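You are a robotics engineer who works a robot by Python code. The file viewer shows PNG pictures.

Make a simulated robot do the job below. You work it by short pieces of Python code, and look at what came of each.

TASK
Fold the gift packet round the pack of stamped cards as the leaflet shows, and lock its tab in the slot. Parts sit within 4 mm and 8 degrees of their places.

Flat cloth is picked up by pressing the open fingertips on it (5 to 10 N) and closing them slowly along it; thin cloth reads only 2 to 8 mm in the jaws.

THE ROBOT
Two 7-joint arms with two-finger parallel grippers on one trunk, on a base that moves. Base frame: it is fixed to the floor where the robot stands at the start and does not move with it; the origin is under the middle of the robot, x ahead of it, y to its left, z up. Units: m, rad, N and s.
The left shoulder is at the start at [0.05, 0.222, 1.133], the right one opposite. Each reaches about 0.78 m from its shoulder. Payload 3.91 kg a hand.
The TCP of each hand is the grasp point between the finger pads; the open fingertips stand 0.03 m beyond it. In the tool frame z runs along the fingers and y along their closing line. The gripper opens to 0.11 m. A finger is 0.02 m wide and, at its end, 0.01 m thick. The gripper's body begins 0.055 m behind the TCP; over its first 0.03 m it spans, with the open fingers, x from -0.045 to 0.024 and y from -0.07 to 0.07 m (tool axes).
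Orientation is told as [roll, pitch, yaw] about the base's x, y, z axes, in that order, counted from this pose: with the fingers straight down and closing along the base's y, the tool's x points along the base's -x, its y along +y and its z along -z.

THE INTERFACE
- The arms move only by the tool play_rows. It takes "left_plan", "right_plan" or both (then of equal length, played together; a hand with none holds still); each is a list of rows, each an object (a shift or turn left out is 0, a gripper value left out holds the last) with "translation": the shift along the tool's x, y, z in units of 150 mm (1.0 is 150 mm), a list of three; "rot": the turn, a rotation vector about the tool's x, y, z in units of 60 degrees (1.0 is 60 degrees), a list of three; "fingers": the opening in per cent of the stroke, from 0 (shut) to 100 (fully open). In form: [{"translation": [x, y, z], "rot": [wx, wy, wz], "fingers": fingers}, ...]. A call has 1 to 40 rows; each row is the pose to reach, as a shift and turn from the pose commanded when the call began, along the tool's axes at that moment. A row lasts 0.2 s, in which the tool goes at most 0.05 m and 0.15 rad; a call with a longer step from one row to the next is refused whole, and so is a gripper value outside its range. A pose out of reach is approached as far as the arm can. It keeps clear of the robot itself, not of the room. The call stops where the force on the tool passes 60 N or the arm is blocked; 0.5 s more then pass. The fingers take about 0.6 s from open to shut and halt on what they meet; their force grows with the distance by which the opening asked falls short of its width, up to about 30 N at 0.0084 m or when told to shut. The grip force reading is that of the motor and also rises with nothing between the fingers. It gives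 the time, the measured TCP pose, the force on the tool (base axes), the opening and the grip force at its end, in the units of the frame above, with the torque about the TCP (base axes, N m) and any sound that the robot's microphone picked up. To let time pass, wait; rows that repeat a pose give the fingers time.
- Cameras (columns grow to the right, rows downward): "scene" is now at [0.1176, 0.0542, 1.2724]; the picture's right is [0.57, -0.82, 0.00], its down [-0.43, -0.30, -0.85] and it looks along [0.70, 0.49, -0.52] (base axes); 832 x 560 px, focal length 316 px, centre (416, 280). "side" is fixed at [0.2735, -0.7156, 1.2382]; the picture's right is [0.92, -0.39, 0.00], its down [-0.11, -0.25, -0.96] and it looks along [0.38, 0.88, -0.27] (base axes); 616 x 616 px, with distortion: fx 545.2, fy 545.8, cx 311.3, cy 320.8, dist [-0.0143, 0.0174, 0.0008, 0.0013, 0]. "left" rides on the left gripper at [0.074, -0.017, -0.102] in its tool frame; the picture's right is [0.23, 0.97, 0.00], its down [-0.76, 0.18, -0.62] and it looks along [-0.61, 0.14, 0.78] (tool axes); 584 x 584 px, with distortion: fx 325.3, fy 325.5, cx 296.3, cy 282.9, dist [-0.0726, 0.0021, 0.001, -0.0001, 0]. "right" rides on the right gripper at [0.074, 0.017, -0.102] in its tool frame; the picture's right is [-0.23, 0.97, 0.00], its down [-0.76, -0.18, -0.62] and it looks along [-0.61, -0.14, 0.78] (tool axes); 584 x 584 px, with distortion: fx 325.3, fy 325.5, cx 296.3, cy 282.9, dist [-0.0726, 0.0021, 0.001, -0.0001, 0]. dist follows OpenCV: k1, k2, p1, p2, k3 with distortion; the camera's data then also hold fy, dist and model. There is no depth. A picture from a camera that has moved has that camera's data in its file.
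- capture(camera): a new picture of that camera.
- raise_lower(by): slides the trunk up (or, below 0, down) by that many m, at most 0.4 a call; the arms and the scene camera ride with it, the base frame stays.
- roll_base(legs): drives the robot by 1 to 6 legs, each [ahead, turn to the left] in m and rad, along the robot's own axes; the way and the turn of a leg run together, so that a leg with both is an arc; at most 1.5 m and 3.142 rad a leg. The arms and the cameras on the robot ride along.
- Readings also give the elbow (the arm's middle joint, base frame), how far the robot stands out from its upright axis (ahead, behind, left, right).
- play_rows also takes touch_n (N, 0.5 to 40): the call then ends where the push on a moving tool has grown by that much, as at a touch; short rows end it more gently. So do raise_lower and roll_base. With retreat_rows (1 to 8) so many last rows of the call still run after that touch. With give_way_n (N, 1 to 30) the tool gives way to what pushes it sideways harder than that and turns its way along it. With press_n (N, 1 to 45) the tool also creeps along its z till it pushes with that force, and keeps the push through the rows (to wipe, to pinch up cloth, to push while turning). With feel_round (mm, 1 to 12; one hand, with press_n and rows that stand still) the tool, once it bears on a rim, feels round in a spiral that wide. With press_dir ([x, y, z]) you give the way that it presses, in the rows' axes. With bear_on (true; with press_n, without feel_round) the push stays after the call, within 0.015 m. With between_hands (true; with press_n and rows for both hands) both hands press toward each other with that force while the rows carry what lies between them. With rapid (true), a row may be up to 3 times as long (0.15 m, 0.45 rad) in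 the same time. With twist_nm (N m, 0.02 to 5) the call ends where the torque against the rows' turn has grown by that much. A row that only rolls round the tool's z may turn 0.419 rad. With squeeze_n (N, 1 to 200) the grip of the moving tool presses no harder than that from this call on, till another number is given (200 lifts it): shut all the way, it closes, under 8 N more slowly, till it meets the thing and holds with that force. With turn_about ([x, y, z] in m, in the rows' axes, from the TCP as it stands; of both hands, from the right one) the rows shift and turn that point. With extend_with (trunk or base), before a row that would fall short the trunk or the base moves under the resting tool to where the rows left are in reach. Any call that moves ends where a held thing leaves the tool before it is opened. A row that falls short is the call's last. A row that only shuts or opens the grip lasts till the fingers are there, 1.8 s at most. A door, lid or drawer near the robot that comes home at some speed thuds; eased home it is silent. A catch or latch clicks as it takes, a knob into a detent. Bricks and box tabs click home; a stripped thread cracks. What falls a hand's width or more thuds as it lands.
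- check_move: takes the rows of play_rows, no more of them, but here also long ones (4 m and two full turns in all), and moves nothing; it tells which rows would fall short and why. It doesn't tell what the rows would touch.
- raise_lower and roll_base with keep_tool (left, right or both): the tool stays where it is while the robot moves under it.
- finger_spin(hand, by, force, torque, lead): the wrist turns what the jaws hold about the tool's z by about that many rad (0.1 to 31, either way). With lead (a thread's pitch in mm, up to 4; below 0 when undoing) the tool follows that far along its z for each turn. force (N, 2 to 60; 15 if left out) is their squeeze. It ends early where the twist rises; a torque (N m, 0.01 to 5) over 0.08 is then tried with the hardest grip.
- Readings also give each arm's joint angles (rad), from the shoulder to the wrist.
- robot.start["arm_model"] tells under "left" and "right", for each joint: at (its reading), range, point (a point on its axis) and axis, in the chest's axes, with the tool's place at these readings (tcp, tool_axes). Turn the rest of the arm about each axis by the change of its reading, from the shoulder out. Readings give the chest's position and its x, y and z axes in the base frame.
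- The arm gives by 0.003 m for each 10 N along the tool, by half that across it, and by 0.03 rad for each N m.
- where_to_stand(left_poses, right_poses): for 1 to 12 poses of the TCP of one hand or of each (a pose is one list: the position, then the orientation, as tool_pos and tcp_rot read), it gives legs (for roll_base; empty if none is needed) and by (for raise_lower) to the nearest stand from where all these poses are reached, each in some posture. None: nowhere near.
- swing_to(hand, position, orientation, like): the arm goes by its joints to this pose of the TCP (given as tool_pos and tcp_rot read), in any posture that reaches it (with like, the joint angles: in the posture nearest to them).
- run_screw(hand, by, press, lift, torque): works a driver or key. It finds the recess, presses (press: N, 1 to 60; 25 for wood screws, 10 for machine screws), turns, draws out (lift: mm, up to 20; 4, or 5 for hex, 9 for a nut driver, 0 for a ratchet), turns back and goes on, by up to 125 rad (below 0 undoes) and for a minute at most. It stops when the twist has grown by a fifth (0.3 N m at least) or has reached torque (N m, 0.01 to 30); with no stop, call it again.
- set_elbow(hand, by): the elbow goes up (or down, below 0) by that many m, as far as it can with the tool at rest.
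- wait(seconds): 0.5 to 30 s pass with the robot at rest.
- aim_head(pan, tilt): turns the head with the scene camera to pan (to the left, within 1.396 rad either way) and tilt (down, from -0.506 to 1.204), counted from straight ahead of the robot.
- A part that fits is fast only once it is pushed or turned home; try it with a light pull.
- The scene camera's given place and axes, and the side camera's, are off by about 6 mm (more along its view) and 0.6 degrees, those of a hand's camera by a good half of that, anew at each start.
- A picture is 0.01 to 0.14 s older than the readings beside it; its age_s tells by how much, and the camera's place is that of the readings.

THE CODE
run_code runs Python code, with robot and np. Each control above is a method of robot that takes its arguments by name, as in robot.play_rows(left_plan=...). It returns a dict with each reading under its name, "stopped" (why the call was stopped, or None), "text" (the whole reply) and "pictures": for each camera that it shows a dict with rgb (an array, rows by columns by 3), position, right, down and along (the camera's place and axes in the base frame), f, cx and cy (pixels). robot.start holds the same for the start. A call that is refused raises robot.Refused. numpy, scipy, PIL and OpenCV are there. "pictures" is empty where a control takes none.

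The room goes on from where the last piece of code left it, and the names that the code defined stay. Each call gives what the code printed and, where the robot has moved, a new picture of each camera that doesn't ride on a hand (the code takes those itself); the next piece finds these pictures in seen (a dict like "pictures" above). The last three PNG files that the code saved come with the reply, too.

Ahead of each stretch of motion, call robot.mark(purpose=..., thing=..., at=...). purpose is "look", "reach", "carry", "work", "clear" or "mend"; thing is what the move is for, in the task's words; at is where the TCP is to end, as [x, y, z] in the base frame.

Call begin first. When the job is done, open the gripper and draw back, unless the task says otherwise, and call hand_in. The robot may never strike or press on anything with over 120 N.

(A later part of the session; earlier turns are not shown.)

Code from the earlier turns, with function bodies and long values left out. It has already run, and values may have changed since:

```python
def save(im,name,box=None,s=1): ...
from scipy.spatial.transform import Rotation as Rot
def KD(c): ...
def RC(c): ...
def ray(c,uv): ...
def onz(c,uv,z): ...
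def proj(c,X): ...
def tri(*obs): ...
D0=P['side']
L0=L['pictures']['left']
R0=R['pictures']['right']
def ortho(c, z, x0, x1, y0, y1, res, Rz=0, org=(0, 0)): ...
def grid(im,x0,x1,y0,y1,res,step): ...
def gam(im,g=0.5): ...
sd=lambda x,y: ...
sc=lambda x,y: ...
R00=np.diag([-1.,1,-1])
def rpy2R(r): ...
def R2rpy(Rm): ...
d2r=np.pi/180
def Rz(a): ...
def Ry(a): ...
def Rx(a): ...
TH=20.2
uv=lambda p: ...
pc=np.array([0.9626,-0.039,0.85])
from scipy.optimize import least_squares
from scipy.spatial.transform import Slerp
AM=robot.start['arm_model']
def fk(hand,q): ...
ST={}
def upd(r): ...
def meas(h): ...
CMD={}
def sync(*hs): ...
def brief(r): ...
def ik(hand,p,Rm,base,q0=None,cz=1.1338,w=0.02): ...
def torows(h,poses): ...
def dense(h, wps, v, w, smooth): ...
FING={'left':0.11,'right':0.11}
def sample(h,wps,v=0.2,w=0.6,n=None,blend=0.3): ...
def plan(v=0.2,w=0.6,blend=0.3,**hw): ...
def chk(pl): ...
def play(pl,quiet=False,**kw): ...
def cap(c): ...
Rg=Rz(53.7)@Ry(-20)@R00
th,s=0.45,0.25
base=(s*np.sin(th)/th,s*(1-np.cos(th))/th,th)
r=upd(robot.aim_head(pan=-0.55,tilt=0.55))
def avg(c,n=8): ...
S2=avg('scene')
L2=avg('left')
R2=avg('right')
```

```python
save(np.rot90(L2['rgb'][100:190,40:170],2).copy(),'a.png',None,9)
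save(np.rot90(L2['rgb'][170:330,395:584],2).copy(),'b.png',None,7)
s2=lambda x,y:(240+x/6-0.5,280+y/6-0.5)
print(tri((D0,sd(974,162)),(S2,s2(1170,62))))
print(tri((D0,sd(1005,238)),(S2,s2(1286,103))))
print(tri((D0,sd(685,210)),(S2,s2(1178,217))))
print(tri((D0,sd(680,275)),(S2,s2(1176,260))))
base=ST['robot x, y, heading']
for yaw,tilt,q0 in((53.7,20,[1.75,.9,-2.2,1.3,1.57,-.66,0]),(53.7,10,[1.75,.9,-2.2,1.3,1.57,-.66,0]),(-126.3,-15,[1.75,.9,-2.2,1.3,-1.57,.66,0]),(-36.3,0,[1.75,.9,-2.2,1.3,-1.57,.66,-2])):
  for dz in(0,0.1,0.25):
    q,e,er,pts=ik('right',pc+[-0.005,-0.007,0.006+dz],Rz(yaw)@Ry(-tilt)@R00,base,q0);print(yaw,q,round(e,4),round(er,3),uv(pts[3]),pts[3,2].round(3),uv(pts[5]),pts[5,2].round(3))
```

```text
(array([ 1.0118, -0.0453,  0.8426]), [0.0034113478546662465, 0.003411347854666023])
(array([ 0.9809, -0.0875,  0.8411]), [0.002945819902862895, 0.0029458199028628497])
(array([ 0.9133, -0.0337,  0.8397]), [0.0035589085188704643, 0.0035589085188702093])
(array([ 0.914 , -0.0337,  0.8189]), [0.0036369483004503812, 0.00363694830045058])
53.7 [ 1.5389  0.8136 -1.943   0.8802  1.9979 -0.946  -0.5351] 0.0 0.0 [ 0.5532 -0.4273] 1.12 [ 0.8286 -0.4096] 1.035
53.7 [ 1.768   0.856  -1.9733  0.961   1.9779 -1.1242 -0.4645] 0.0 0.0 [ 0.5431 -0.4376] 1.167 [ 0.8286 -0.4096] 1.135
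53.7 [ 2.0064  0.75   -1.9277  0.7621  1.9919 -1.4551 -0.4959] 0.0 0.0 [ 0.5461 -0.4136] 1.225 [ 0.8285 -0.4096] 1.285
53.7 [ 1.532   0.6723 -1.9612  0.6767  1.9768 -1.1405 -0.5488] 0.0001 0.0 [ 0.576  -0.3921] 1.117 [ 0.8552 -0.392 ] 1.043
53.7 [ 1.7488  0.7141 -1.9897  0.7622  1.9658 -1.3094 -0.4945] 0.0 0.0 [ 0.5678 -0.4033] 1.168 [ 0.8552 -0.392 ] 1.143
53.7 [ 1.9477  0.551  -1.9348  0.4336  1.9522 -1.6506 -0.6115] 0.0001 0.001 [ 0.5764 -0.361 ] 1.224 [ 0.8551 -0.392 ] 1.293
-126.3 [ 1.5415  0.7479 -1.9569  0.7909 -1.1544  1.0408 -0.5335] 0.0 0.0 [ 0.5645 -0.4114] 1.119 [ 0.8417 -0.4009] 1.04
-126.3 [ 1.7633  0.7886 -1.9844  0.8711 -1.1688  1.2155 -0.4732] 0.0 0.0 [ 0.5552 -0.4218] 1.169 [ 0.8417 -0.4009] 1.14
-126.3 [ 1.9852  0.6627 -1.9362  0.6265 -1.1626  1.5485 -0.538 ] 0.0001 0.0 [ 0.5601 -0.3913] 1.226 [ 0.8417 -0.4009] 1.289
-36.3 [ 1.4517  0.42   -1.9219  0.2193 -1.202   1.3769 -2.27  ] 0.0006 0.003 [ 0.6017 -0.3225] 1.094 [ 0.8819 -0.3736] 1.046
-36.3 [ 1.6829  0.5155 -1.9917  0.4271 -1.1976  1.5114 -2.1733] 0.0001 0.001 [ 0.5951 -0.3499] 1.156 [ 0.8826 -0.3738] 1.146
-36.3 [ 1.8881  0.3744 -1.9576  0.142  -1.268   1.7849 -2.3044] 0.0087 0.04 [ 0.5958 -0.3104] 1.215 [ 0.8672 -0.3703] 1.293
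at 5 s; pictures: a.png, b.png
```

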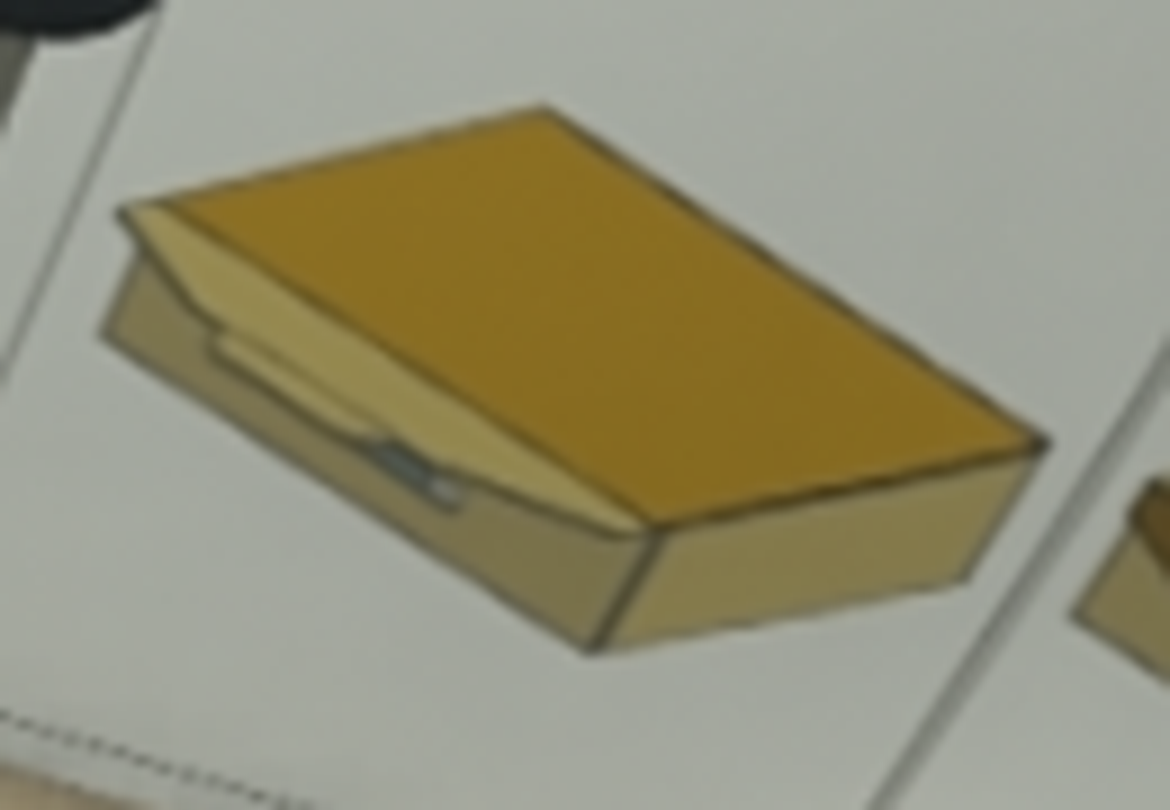

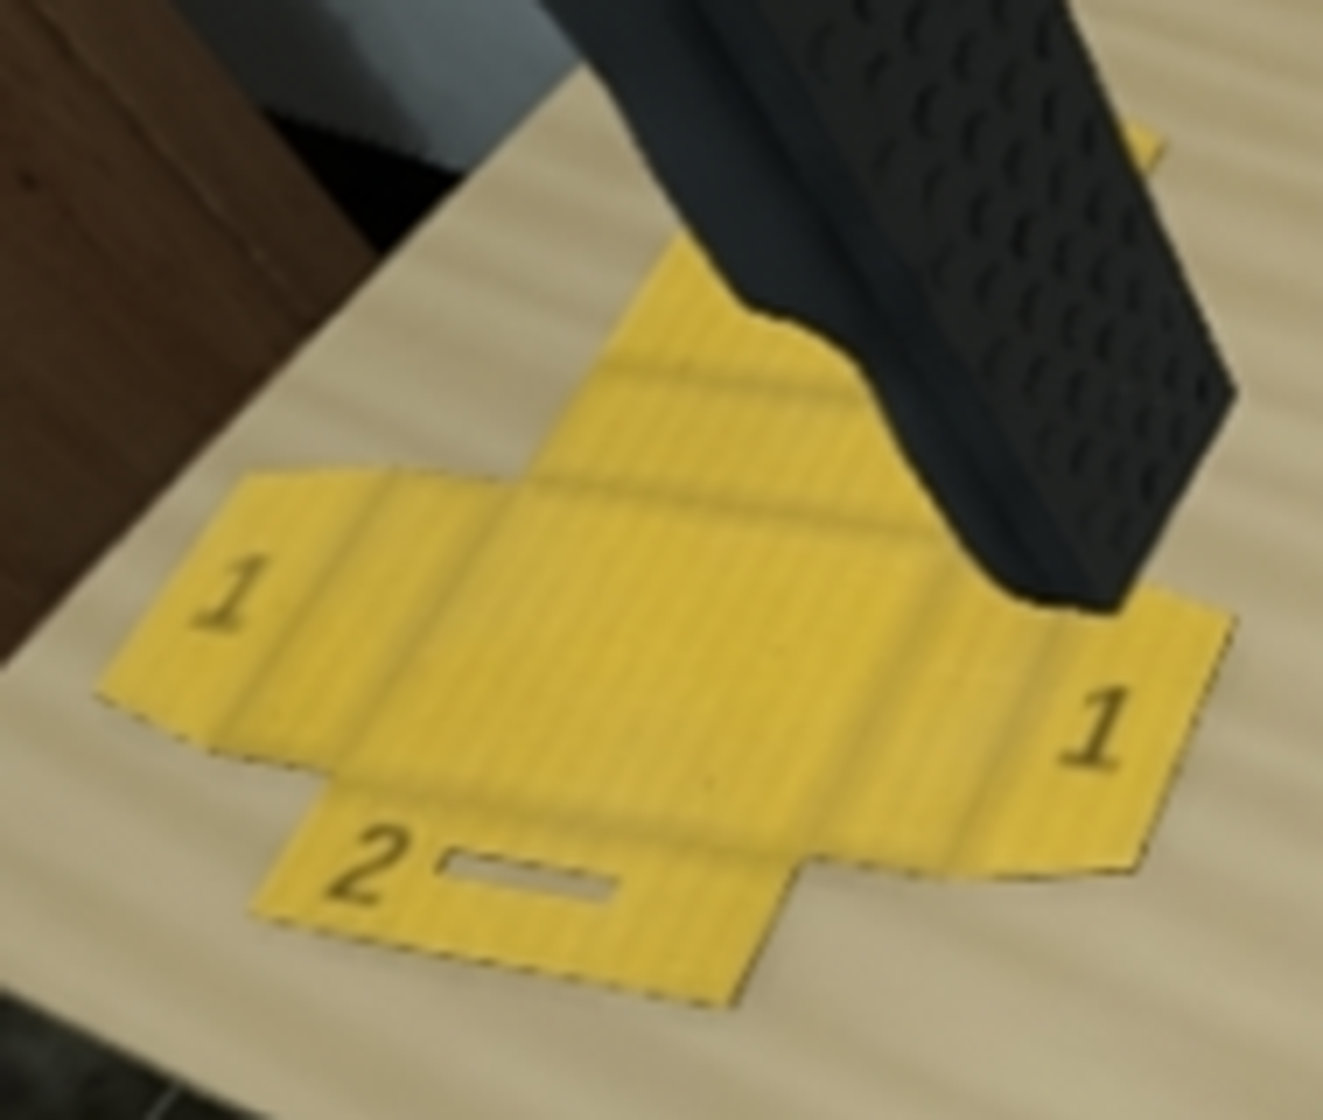

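```python
def W(u,v,z): return Rz(TH)@np.array([u,v,z])
pk=np.array([0.962,-0.040,0.831]);yk=-37.0
Rg=Rz(yk-90)@Ry(15)@R00
print(Rg)
pg=pk-Rg[:,2]*0.024
wps=[(W(0.62,-0.18,1.17),Rz(-25)@R00),(W(0.76,-0.38,1.13),Rz(-85)@Ry(8)@R00),(pg-Rg[:,2]*0.16,Rg),(pg-Rg[:,2]*0.075,Rg)]
pl=plan(right=wps,v=0.2,w=0.65,blend=0.6)
chk(pl)
q=None
for p,Rm,f in pl['right'][::2]:
    q,e,er,pts=ik('right',p,Rm,base,q);print(uv(p),p[2].round(3),q.round(2),round(e,4),uv(pts[3]),pts[3,2].round(3))
```

```text
[[ 0.5813  0.7986  0.1558]
 [ 0.7714 -0.6018  0.2067]
 [ 0.2588  0.     -0.9659]]
n 26 every row is in reach
[0.5229 0.0157] 1.149 [ 1.92  0.15 -1.19  1.81 -1.11  1.89 -1.31] 0.0 [ 0.5941 -0.2463] 1.242
[ 0.5416 -0.0218] 1.153 [ 1.92  0.29 -1.19  1.86 -1.09  1.91 -1.22] 0.0 [ 0.5921 -0.2863] 1.239
[ 0.5706 -0.0803] 1.159 [ 1.92  0.49 -1.19  1.9  -1.07  1.95 -1.12] 0.0 [ 0.5797 -0.3445] 1.233
[ 0.5996 -0.1388] 1.166 [ 1.96  0.68 -1.26  1.89 -1.07  1.98 -1.07] 0.0 [ 0.5545 -0.3962] 1.233
[ 0.6306 -0.1936] 1.166 [ 2.02  0.84 -1.37  1.83 -1.1   1.98 -1.05] 0.0 [ 0.5268 -0.4345] 1.231
[ 0.6644 -0.2434] 1.157 [ 2.01  0.94 -1.42  1.74 -1.17  1.98 -1.01] 0.0 [ 0.5098 -0.4579] 1.217
[ 0.6986 -0.2923] 1.148 [ 1.99  1.01 -1.46  1.6  -1.25  1.96 -0.98] 0.0 [ 0.499  -0.4711] 1.207
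[ 0.7328 -0.3412] 1.138 [ 1.97  1.04 -1.49  1.42 -1.33  1.94 -0.94] 0.0 [ 0.4955 -0.4757] 1.201
[ 0.766  -0.3759] 1.117 [ 1.93  1.03 -1.52  1.26 -1.38  1.86 -0.87] 0.0 [ 0.4995 -0.4744] 1.194
[ 0.7973 -0.3865] 1.079 [ 1.85  1.02 -1.55  1.19 -1.41  1.71 -0.7 ] 0.0 [ 0.5058 -0.4722] 1.181
[ 0.828  -0.3917] 1.037 [ 1.76  1.   -1.57  1.13 -1.44  1.55 -0.5 ] 0.0 [ 0.515  -0.4667] 1.167
[ 0.8535 -0.3906] 0.981 [ 1.65  0.95 -1.59  1.05 -1.46  1.39 -0.39] 0.0 [ 0.5276 -0.4568] 1.148
[ 0.8657 -0.3848] 0.935 [ 1.55  0.9  -1.6   0.99 -1.46  1.29 -0.4 ] 0.0 [ 0.538  -0.4462] 1.13
at 5 s; pictures: scene, side
```

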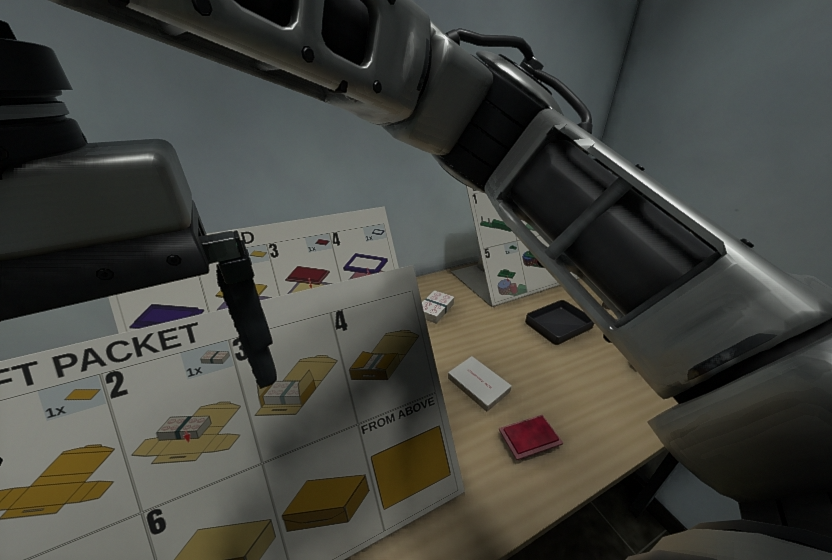

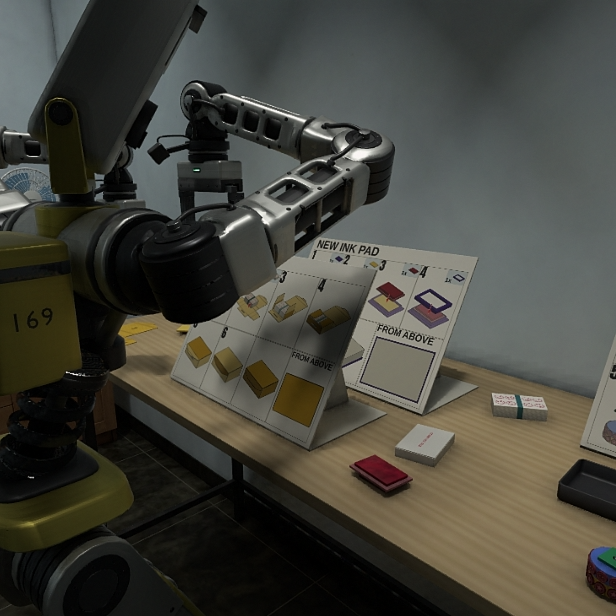

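```python
robot.mark(purpose='reach',thing='pack of stamped cards',at=[float(x) for x in pg])
r=play(pl)
R3=avg('right');D3=avg('side')
save(R3['rgb'],'a.png',None,2)
```

```text
t 11.3 stopped None
left [0.3593, 0.4669, 1.0803] [ 0.1 -0.1 26. ] F [-0.5, -0.1, 0.0] w 0.1099 g 0.1 q [0.155, 2.054, 0.157, 2.257, -1.0, 1.503, -2.473]
right [0.9467, -0.0612, 0.9291] [   0.1   14.8 -127.3] F [0.1, 0.1, 0.5] w 0.1098 g 0.1 q [1.66, 0.887, -1.841, 0.998, -1.314, 1.192, -0.401]
["right joints allow a turn about the tool's z of: [3.491, -2.618]", 'robot x, y, heading: [0.2393, 0.0548, 0.455]', 'chest position: [0.2423, 0.0554, 1.136]']
at 11 s; pictures: scene, side, a.png
```

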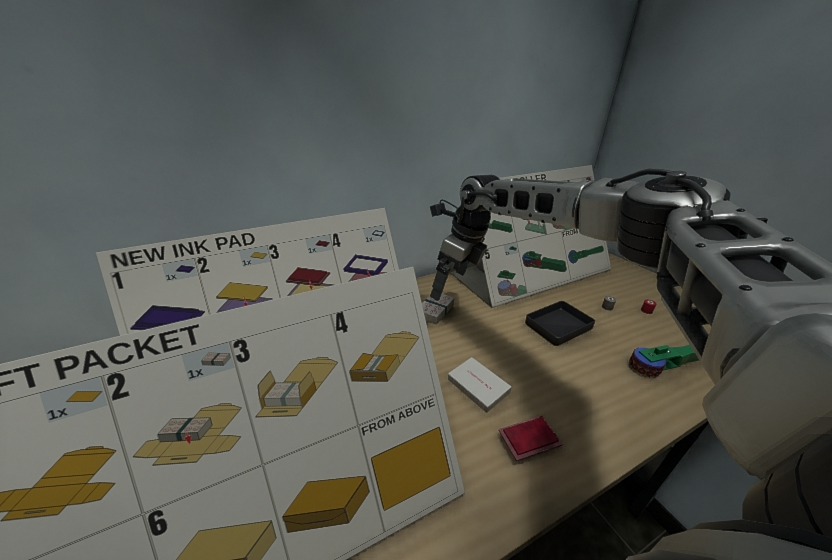

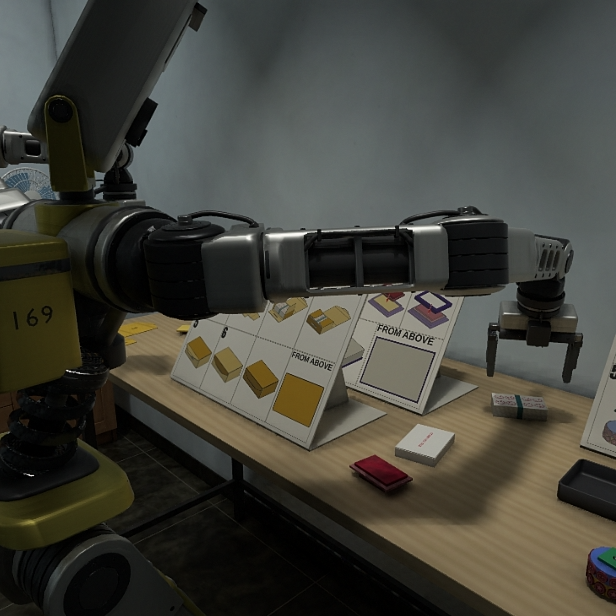

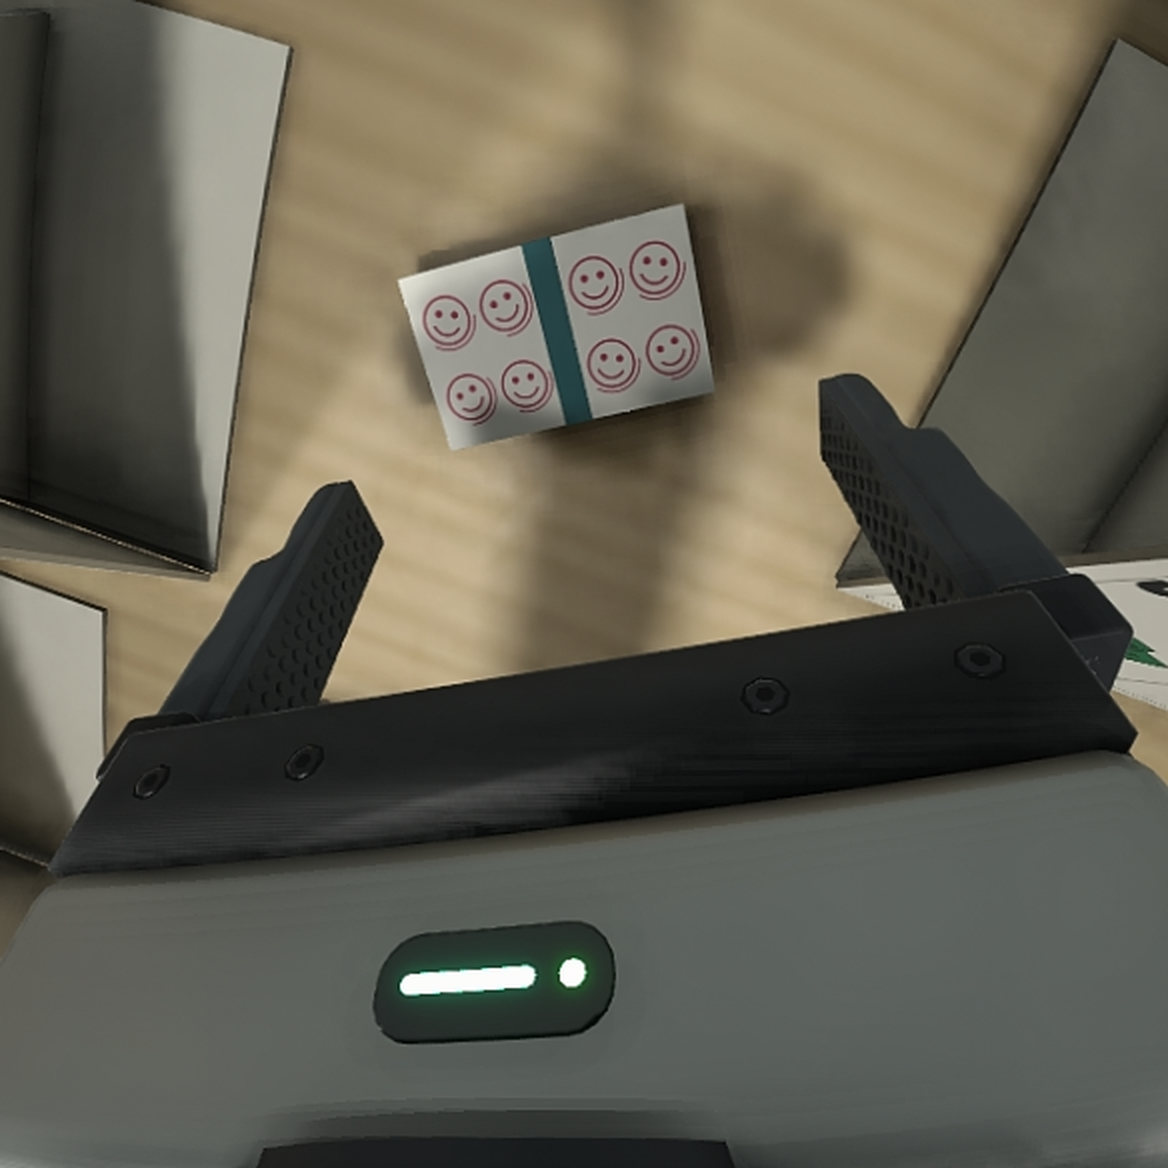

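```python
p,Rm=meas('right')
tips=np.array([[0.01,-0.055,0.03],[-0.01,-0.055,0.03],[0.01,0.055,0.03],[-0.01,0.055,0.03]])
print(proj(R3,tips@Rm.T+p)*2+0.5)
print(proj(D3,tips@Rm.T+p))
print('cam in tool',Rm.T@(R3['position']-p),(RC(R3)@Rm))
cs=[(398,280),(684,203),(715,391),(452,451)]
for z in(0.838,0.842,0.846):
    X=np.array([onz(R3,(np.array(c)-0.5)/2,z) for c in cs]);print(z,X.mean(0),[np.linalg.norm(X[i]-X[i-1]).round(4) for i in range(4)],np.degrees(np.arctan2(*(X[1]-X[0]+X[2]-X[3])[1::-1])))
for c,d,s_ in zip(cs,[(670,138),(974,162),(1005,238),(685,210)],[None,(1170,62),(1286,103),(1178,217)]):
    print(tri((R3,(np.array(c)-0.5)/2),(D0,sd(*d))))
save(R3['rgb'],'a.png',(110,220,230,330),9)
save(R3['rgb'],'b.png',(390,170,510,280),9)
save(gam(D3['rgb'],.6),'c.png',(470,290,600,430),8)
```

```text
[[356.3639 465.5394]
 [390.9212 533.0096]
 [835.9891 362.5017]
 [836.9085 444.5845]]
[[490.5749 365.4563]
 [491.0043 372.098 ]
 [558.1676 370.991 ]
 [559.8442 377.9201]]
cam in tool [ 0.0708  0.0161 -0.103 ] [[-0.2267  0.974  -0.0009]
 [-0.7626 -0.1781 -0.6219]
 [-0.6059 -0.1403  0.7831]]
0.838 [ 0.9587 -0.0303  0.838 ] [np.float64(0.0547), np.float64(0.0879), np.float64(0.0546), np.float64(0.0876)] -36.5571561454143
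0.842 [ 0.9592 -0.0304  0.842 ] [np.float64(0.0536), np.float64(0.0862), np.float64(0.0536), np.float64(0.0859)] -36.557156145414325
0.846 [ 0.9597 -0.0306  0.846 ] [np.float64(0.0526), np.float64(0.0846), np.float64(0.0525), np.float64(0.0842)] -36.557156145414325
(array([0.9423, 0.0148, 0.8373]), [0.003948003183170352, 0.003948003183170245])
(array([ 1.0131, -0.0372,  0.8364]), [0.0036269336471770734, 0.0036269336471769684])
(array([ 0.9801, -0.0814,  0.8363]), [0.00380877755512953, 0.0038087775551295523])
(array([ 0.9098, -0.0291,  0.8373]), [0.004067294057931643, 0.0040672940579316984])
at 11 s; pictures: a.png, b.png, c.png
```

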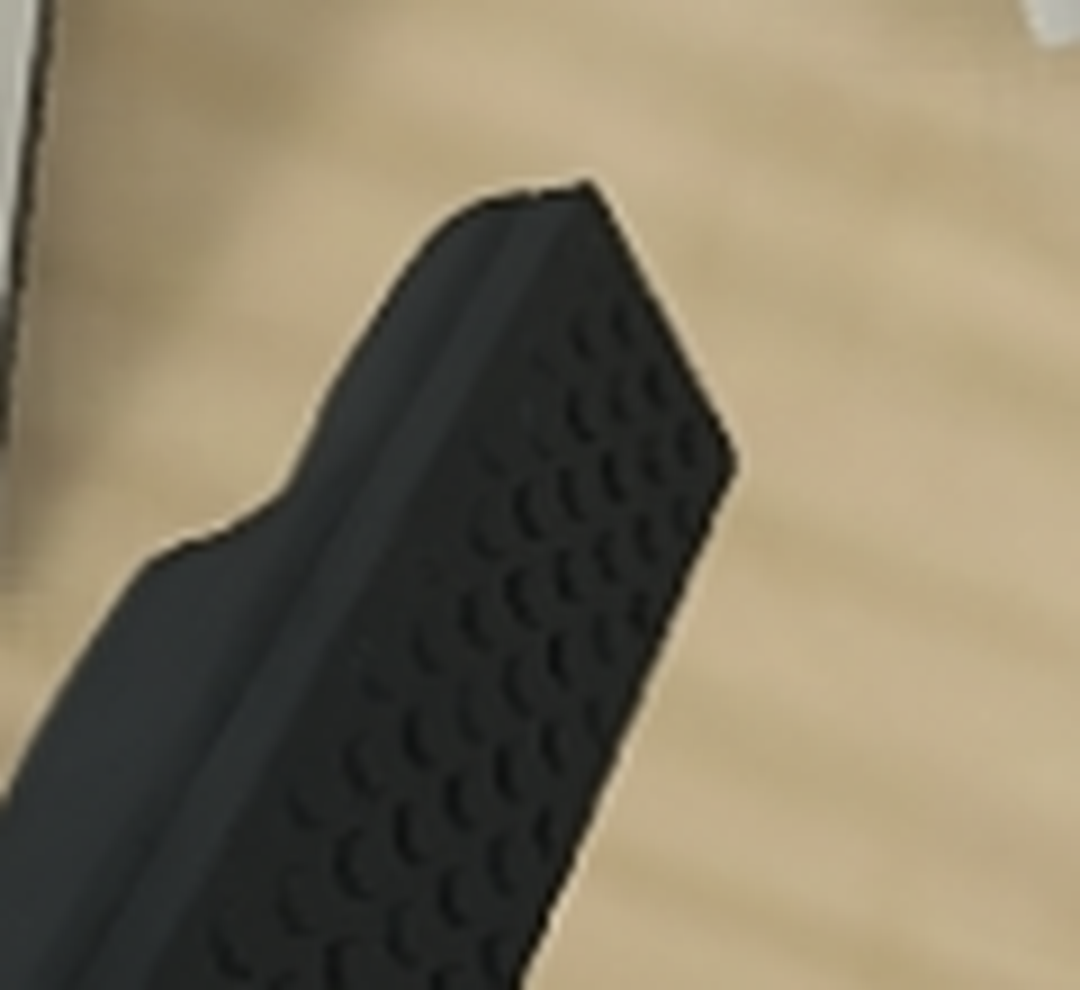

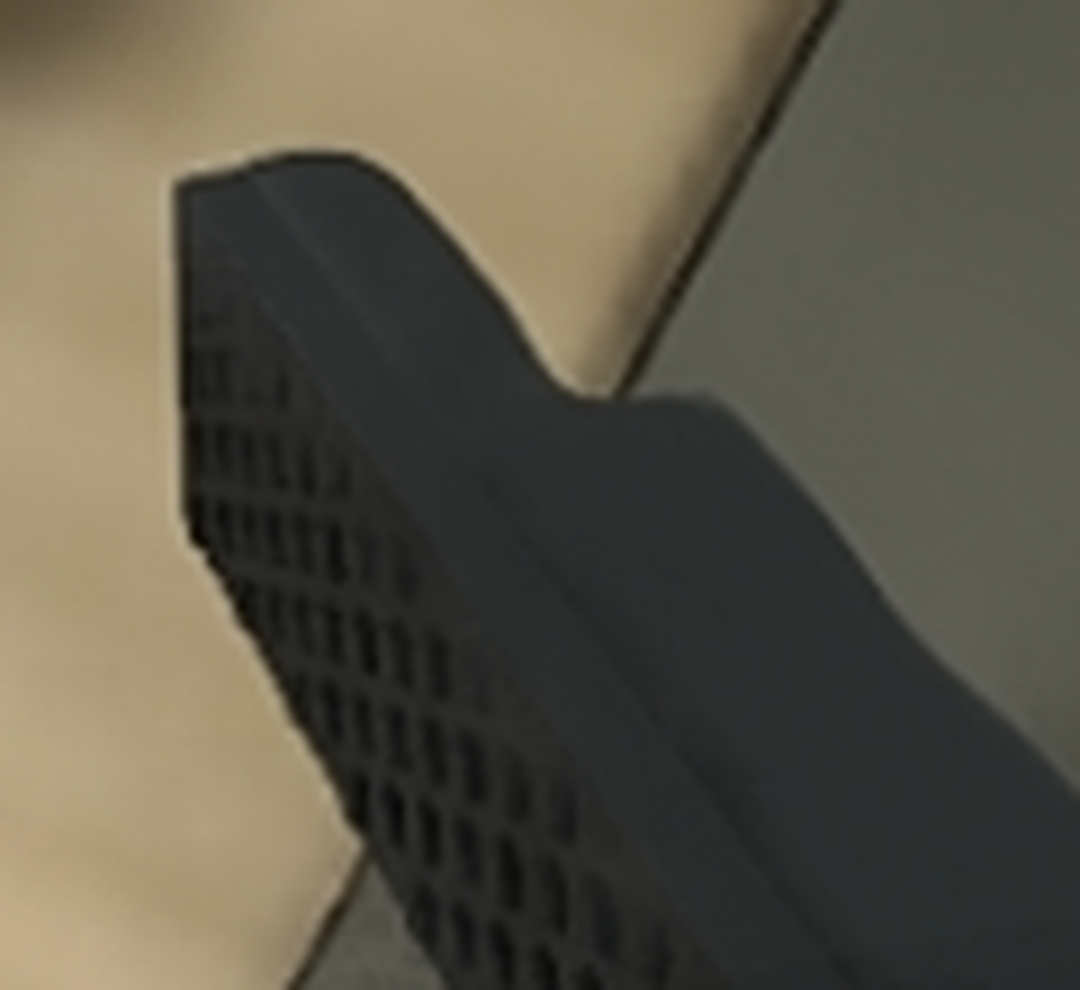

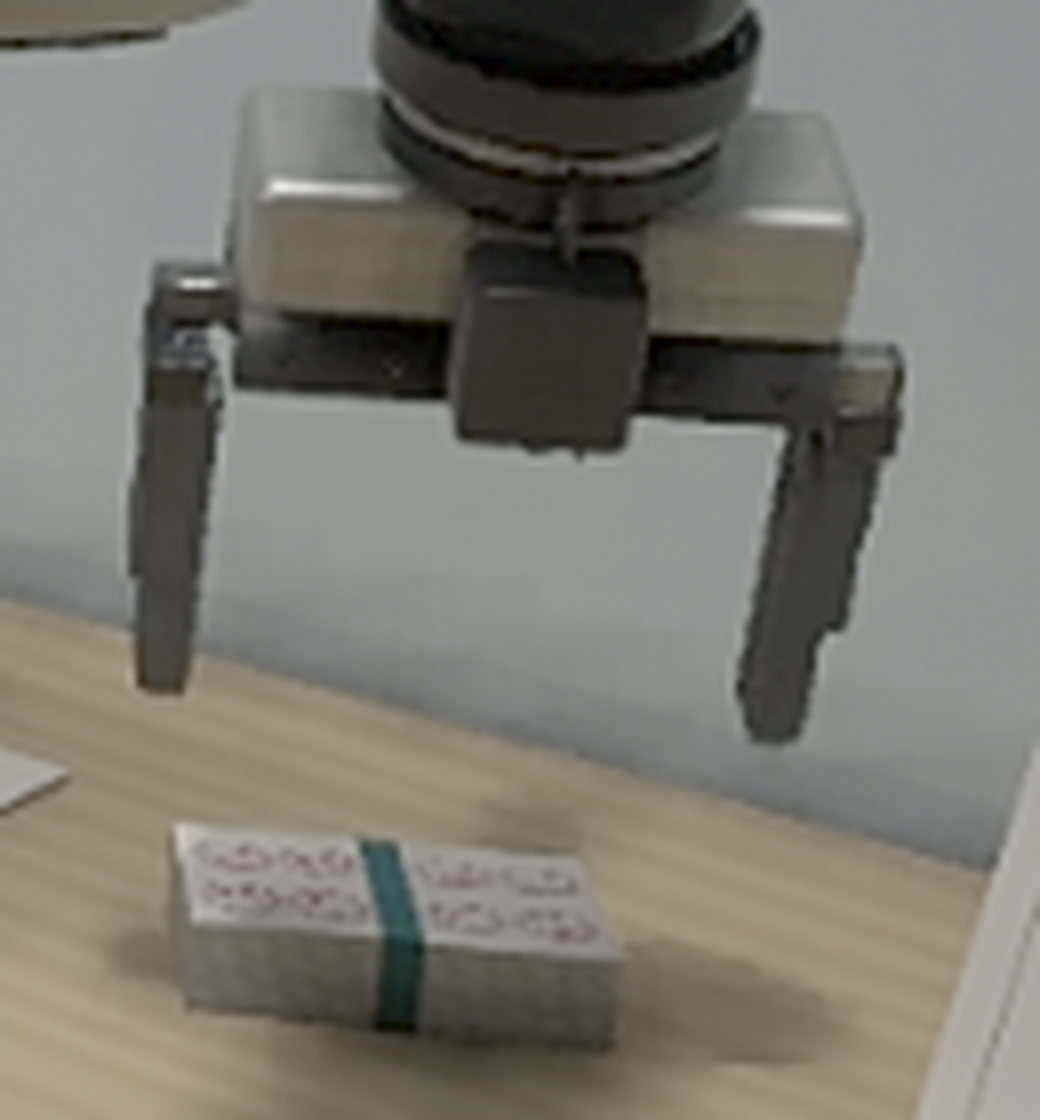

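```python
for nm,c,st,h in(('R0',R0,robot.start,'right'),('L0',L0,robot.start,'left'),('R3',R3,ST,'right')):
    p_,R_=np.array(st[h+'_tool_pos']),rpy2R(st[h+'_tcp_rot']);print(nm,R_.T@(c['position']-p_),(RC(c)@R_).round(4).tolist())
def toolcam(h,t,Rc,c=None):
    d=dict(c or (R3 if h=='right' else L0));d['position']=np.array(t);d['right'],d['down'],d['along']=Rc;return d
RcR=RC(R3)@meas('right')[1]
tc=toolcam('right',[0.074,0.017,-0.102],RcR)
obs=np.array([(175.06,239.6),(191.5,270.8),(408.9,189.7),(410.2,227.3)])
print(proj(tc,tips)-obs)
def f(x):
    T=tips.copy();T[:,1]=np.sign(T[:,1])*(0.055+x[6]);T[:,0]=np.sign(T[:,0])*(0.01+x[7])
    c=toolcam('right',np.array([0.074,0.017,-0.102])+x[:3],RcR@Rot.from_rotvec(x[3:6]).as_matrix())
    return np.r_[(proj(c,T)-obs).ravel()/0.7,x[:3]/0.003,x[3:6]/0.005,x[6]/0.0007,x[7]/0.001]
s=least_squares(f,np.zeros(8),x_scale=1e-3);print(s.x,s.fun)
TC={'right':(np.array([0.074,0.017,-0.102])+s.x[:3],RcR@Rot.from_rotvec(s.x[3:6]).as_matrix())}
def handcam(h,c,pose=None):
    p,Rm=pose or CMD[h];t,Rc=TC[h];d=dict(c);d['position']=p+Rm@t;d['right'],d['down'],d['along']=Rc@Rm.T;return d
R3c=handcam('right',R3)
for z in(0.834,0.838,0.842):
    X=np.array([onz(R3c,(np.array(c)-0.5)/2,z) for c in cs]);print(z,X.mean(0),[np.linalg.norm(X[i]-X[i-1]).round(4) for i in range(4)],np.degrees(np.arctan2(*(X[1]-X[0]+X[2]-X[3])[1::-1])))
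print(CMD['right'][0])
```

```text
R0 [ 0.0754  0.0146 -0.1026] [[-0.2282, 0.9736, -0.0001], [-0.7618, -0.1786, -0.6227], [-0.6063, -0.142, 0.7825]]
L0 [ 0.0736 -0.0178 -0.0996] [[0.2264, 0.974, -0.0005], [-0.7624, 0.1769, -0.6224], [-0.6062, 0.1412, 0.7827]]
R3 [ 0.0708  0.0161 -0.103 ] [[-0.2267, 0.974, -0.0009], [-0.7626, -0.1781, -0.6219], [-0.6059, -0.1403, 0.7831]]
[[ 3.4806  0.0875]
 [ 4.1833  1.8826]
 [ 7.5282 -0.4009]
 [ 6.7313  2.1283]]
[-0.0002  0.0024 -0.0014  0.0013  0.0004 -0.0003 -0.0002 -0.0005] [ 0.0153  0.0332 -0.0454 -0.0918  0.2456 -0.1195 -0.1494  0.2004 -0.0816  0.8019 -0.4819  0.2519  0.0746 -0.0624 -0.2529 -0.5066]
0.834 [ 0.9626 -0.0291  0.834 ] [np.float64(0.0554), np.float64(0.0891), np.float64(0.0554), np.float64(0.0887)] -36.324885641537776
0.838 [ 0.9631 -0.0293  0.838 ] [np.float64(0.0544), np.float64(0.0875), np.float64(0.0543), np.float64(0.087)] -36.32488564153778
0.842 [ 0.9636 -0.0294  0.842 ] [np.float64(0.0533), np.float64(0.0858), np.float64(0.0533), np.float64(0.0854)] -36.3248856415378
[ 0.9466 -0.0605  0.9266]
at 11 s; pictures: none, as the robot has not moved
```

```python
pt=proj(D3,tips@CMD['right'][1].T+CMD['right'][0]);print(pt)
off=np.mean([np.array([470+186/8-.5,290+694/8-.5])-pt[1],np.array([470+752/8-.5,290+742/8-.5])-pt[3]],0);print(off)
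Xs=[]
for c,d in zip(cs,[(670,138),(974,162),(1005,238),(685,210)]):
    X=tri((R3c,(np.array(c)-0.5)/2),(D0,np.array(sd(*d))-off));print(X);Xs.append(X[0])
Xs=np.array(Xs);print(Xs.mean(0),[np.linalg.norm(Xs[i]-Xs[i-1]).round(4) for i in range(4)])
for i,d in((3,(680,275)),(2,(1000,305))):
    o,dd=ray(D0,np.array(sd(*d))-off);t=np.dot(Xs[i,:2]-o[:2],dd[:2])/np.dot(dd[:2],dd[:2]);print(o+t*dd)
```

```text
[[490.0548 366.6334]
 [490.5231 373.319 ]
 [557.4912 372.1453]
 [559.2018 379.1148]]
[3.2626 3.0331]
(array([0.9437, 0.0189, 0.839 ]), [0.0008478200705360122, 0.0008478200705362217])
(array([ 1.0141, -0.0333,  0.8402]), [0.00018101771164320734, 0.00018101771164318736])
(array([ 0.9821, -0.0767,  0.8394]), [0.0001610770946132435, 0.00016107709461329555])
(array([ 0.9117, -0.0249,  0.8388]), [0.0005866319217551113, 0.0005866319217552432])
[ 0.9629 -0.029   0.8394] [np.float64(0.0543), np.float64(0.0876), np.float64(0.054), np.float64(0.0874)]
[ 0.9116 -0.0248  0.8182]
[ 0.9828 -0.0775  0.8185]
at 11 s; pictures: none, as the robot has not moved
```

```python
pk=np.array([0.963,-0.029,0.8305]);yk=-36.4
Rg=Rz(yk-90)@Ry(15)@R00
pg=pk-Rg[:,2]*0.024
robot.mark(purpose='reach',thing='pack of stamped cards',at=[float(x) for x in pg])
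pl=plan(right=[(pg-Rg[:,2]*0.035,Rg,None,0.1),(pg,Rg,None,0.06)],blend=0.3)
r=play(pl)
R4=avg('right',4)
c=handcam('right',R4)
save(R4['rgb'],'a.png',None,2)
print(proj(c,Xs)*2)
```

```text
t 13.0 stopped None
left [0.357, 0.4649, 1.0792] [-0.1 -0.3 26.1] F [0.4, 0.6, 0.0] w 0.1099 g 0.0 q [0.155, 2.054, 0.155, 2.258, -1.002, 1.501, -2.471]
right [0.9575, -0.0377, 0.8713] [  -2.1   15.4 -126.3] F [-1.6, -9.1, 26.0] w 0.1095 g 0.0 q [1.492, 0.735, -1.787, 0.749, -1.237, 1.131, -0.545]
["right joints allow a turn about the tool's z of: [3.491, -2.443]", 'robot x, y, heading: [0.2393, 0.0547, 0.453]', 'chest position: [0.2393, 0.0544, 1.1364]']
[[347.7609 411.4401]
 [768.9829 316.2546]
 [797.9033 567.9824]
 [428.8039 632.2111]]
at 13 s; pictures: scene, side, a.png
```

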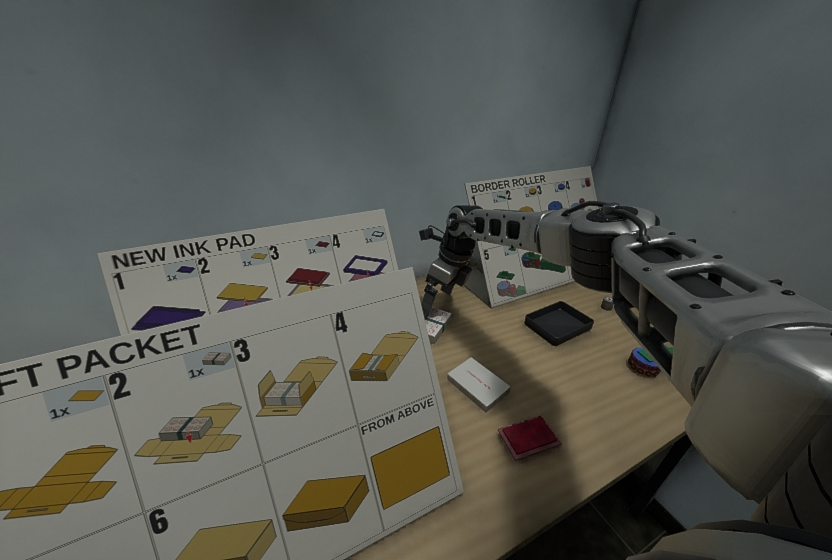

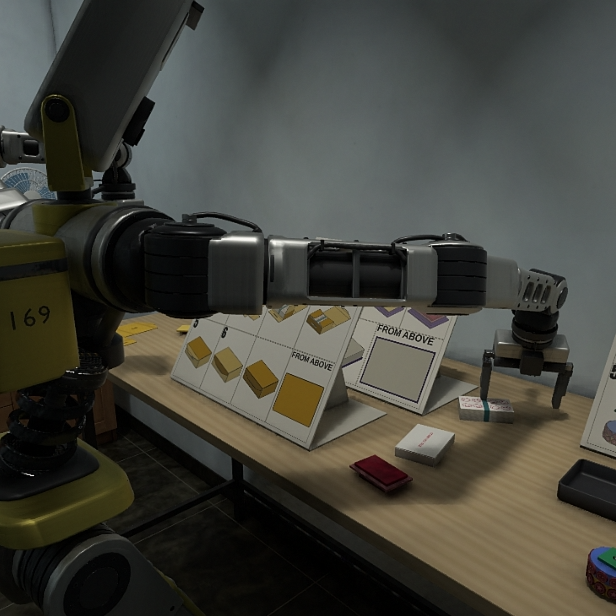

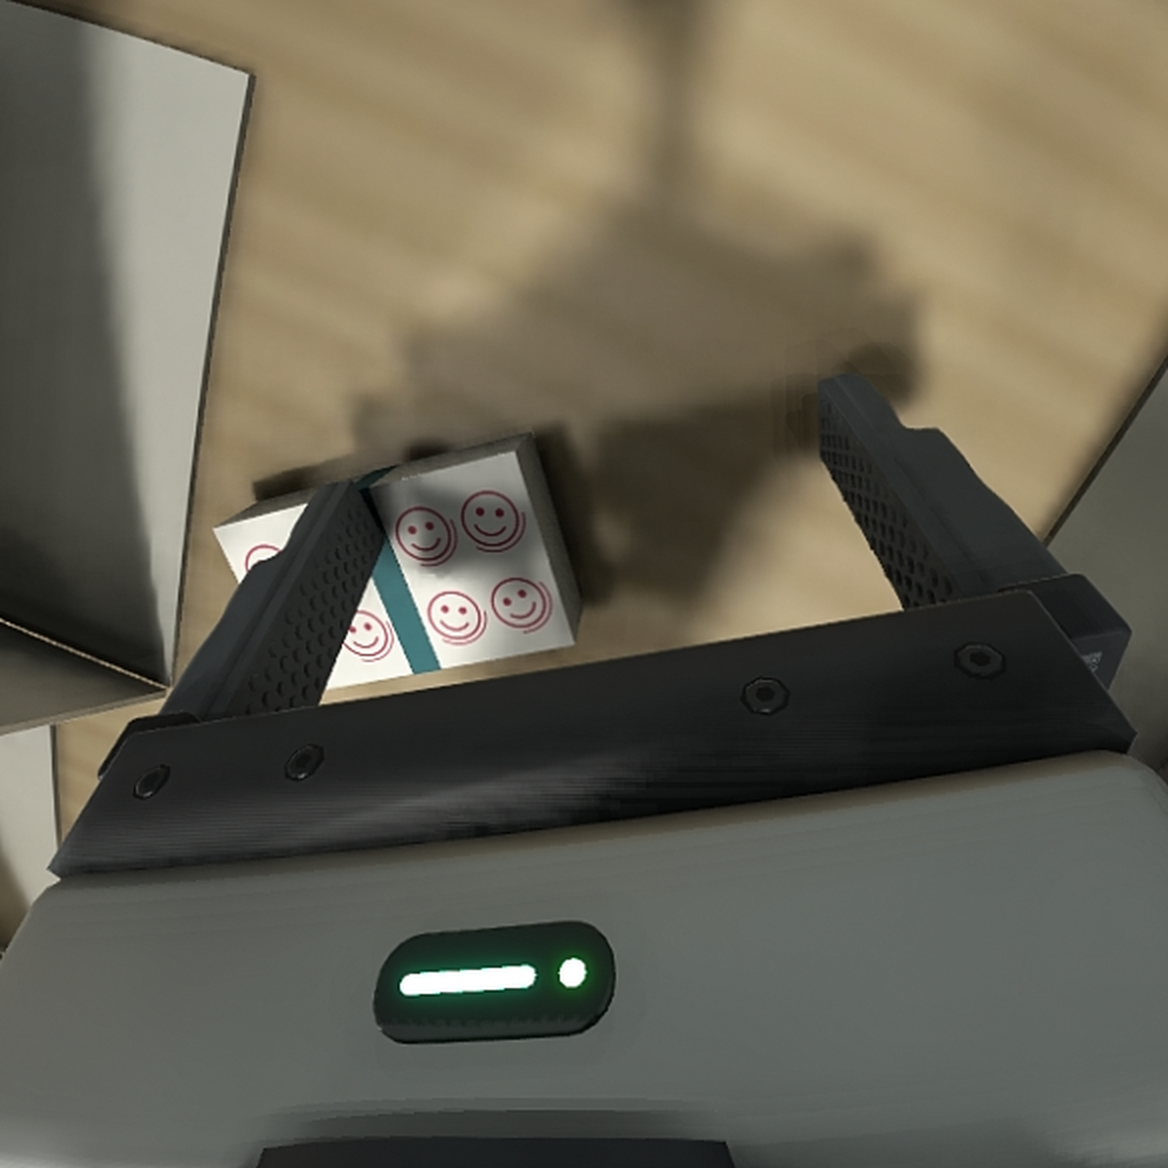

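```python
robot.mark(purpose='mend',thing='pack of stamped cards',at=[float(x) for x in pg-Rg[:,2]*0.05])
pl=plan(right=[(pg-Rg[:,2]*0.05,Rg,None,0.1)],blend=0.2)
r=play(pl)
R5=avg('right',4);D5=avg('side',4)
save(R5['rgb'],'a.png',None,2)
save(gam(D5['rgb'],.6),'b.png',(400,250,600,440),6)
```

```text
t 14.2 stopped None
left [0.3585, 0.467, 1.0803] [ 0.  -0.1 26.1] F [0.5, 0.1, -0.2] w 0.1099 g 0.0 q [0.157, 2.056, 0.159, 2.255, -0.998, 1.504, -2.473]
right [0.9501, -0.0442, 0.904] [   0.1   15.  -126.3] F [-0.3, -0.2, 0.7] w 0.1101 g 0.0 q [1.59, 0.824, -1.813, 0.925, -1.311, 1.155, -0.431]
["right joints allow a turn about the tool's z of: [3.491, -2.443]", 'robot x, y, heading: [0.2393, 0.0548, 0.455]', 'chest position: [0.2408, 0.0554, 1.1353]']
at 14 s; pictures: scene, side, a.png, b.png
```

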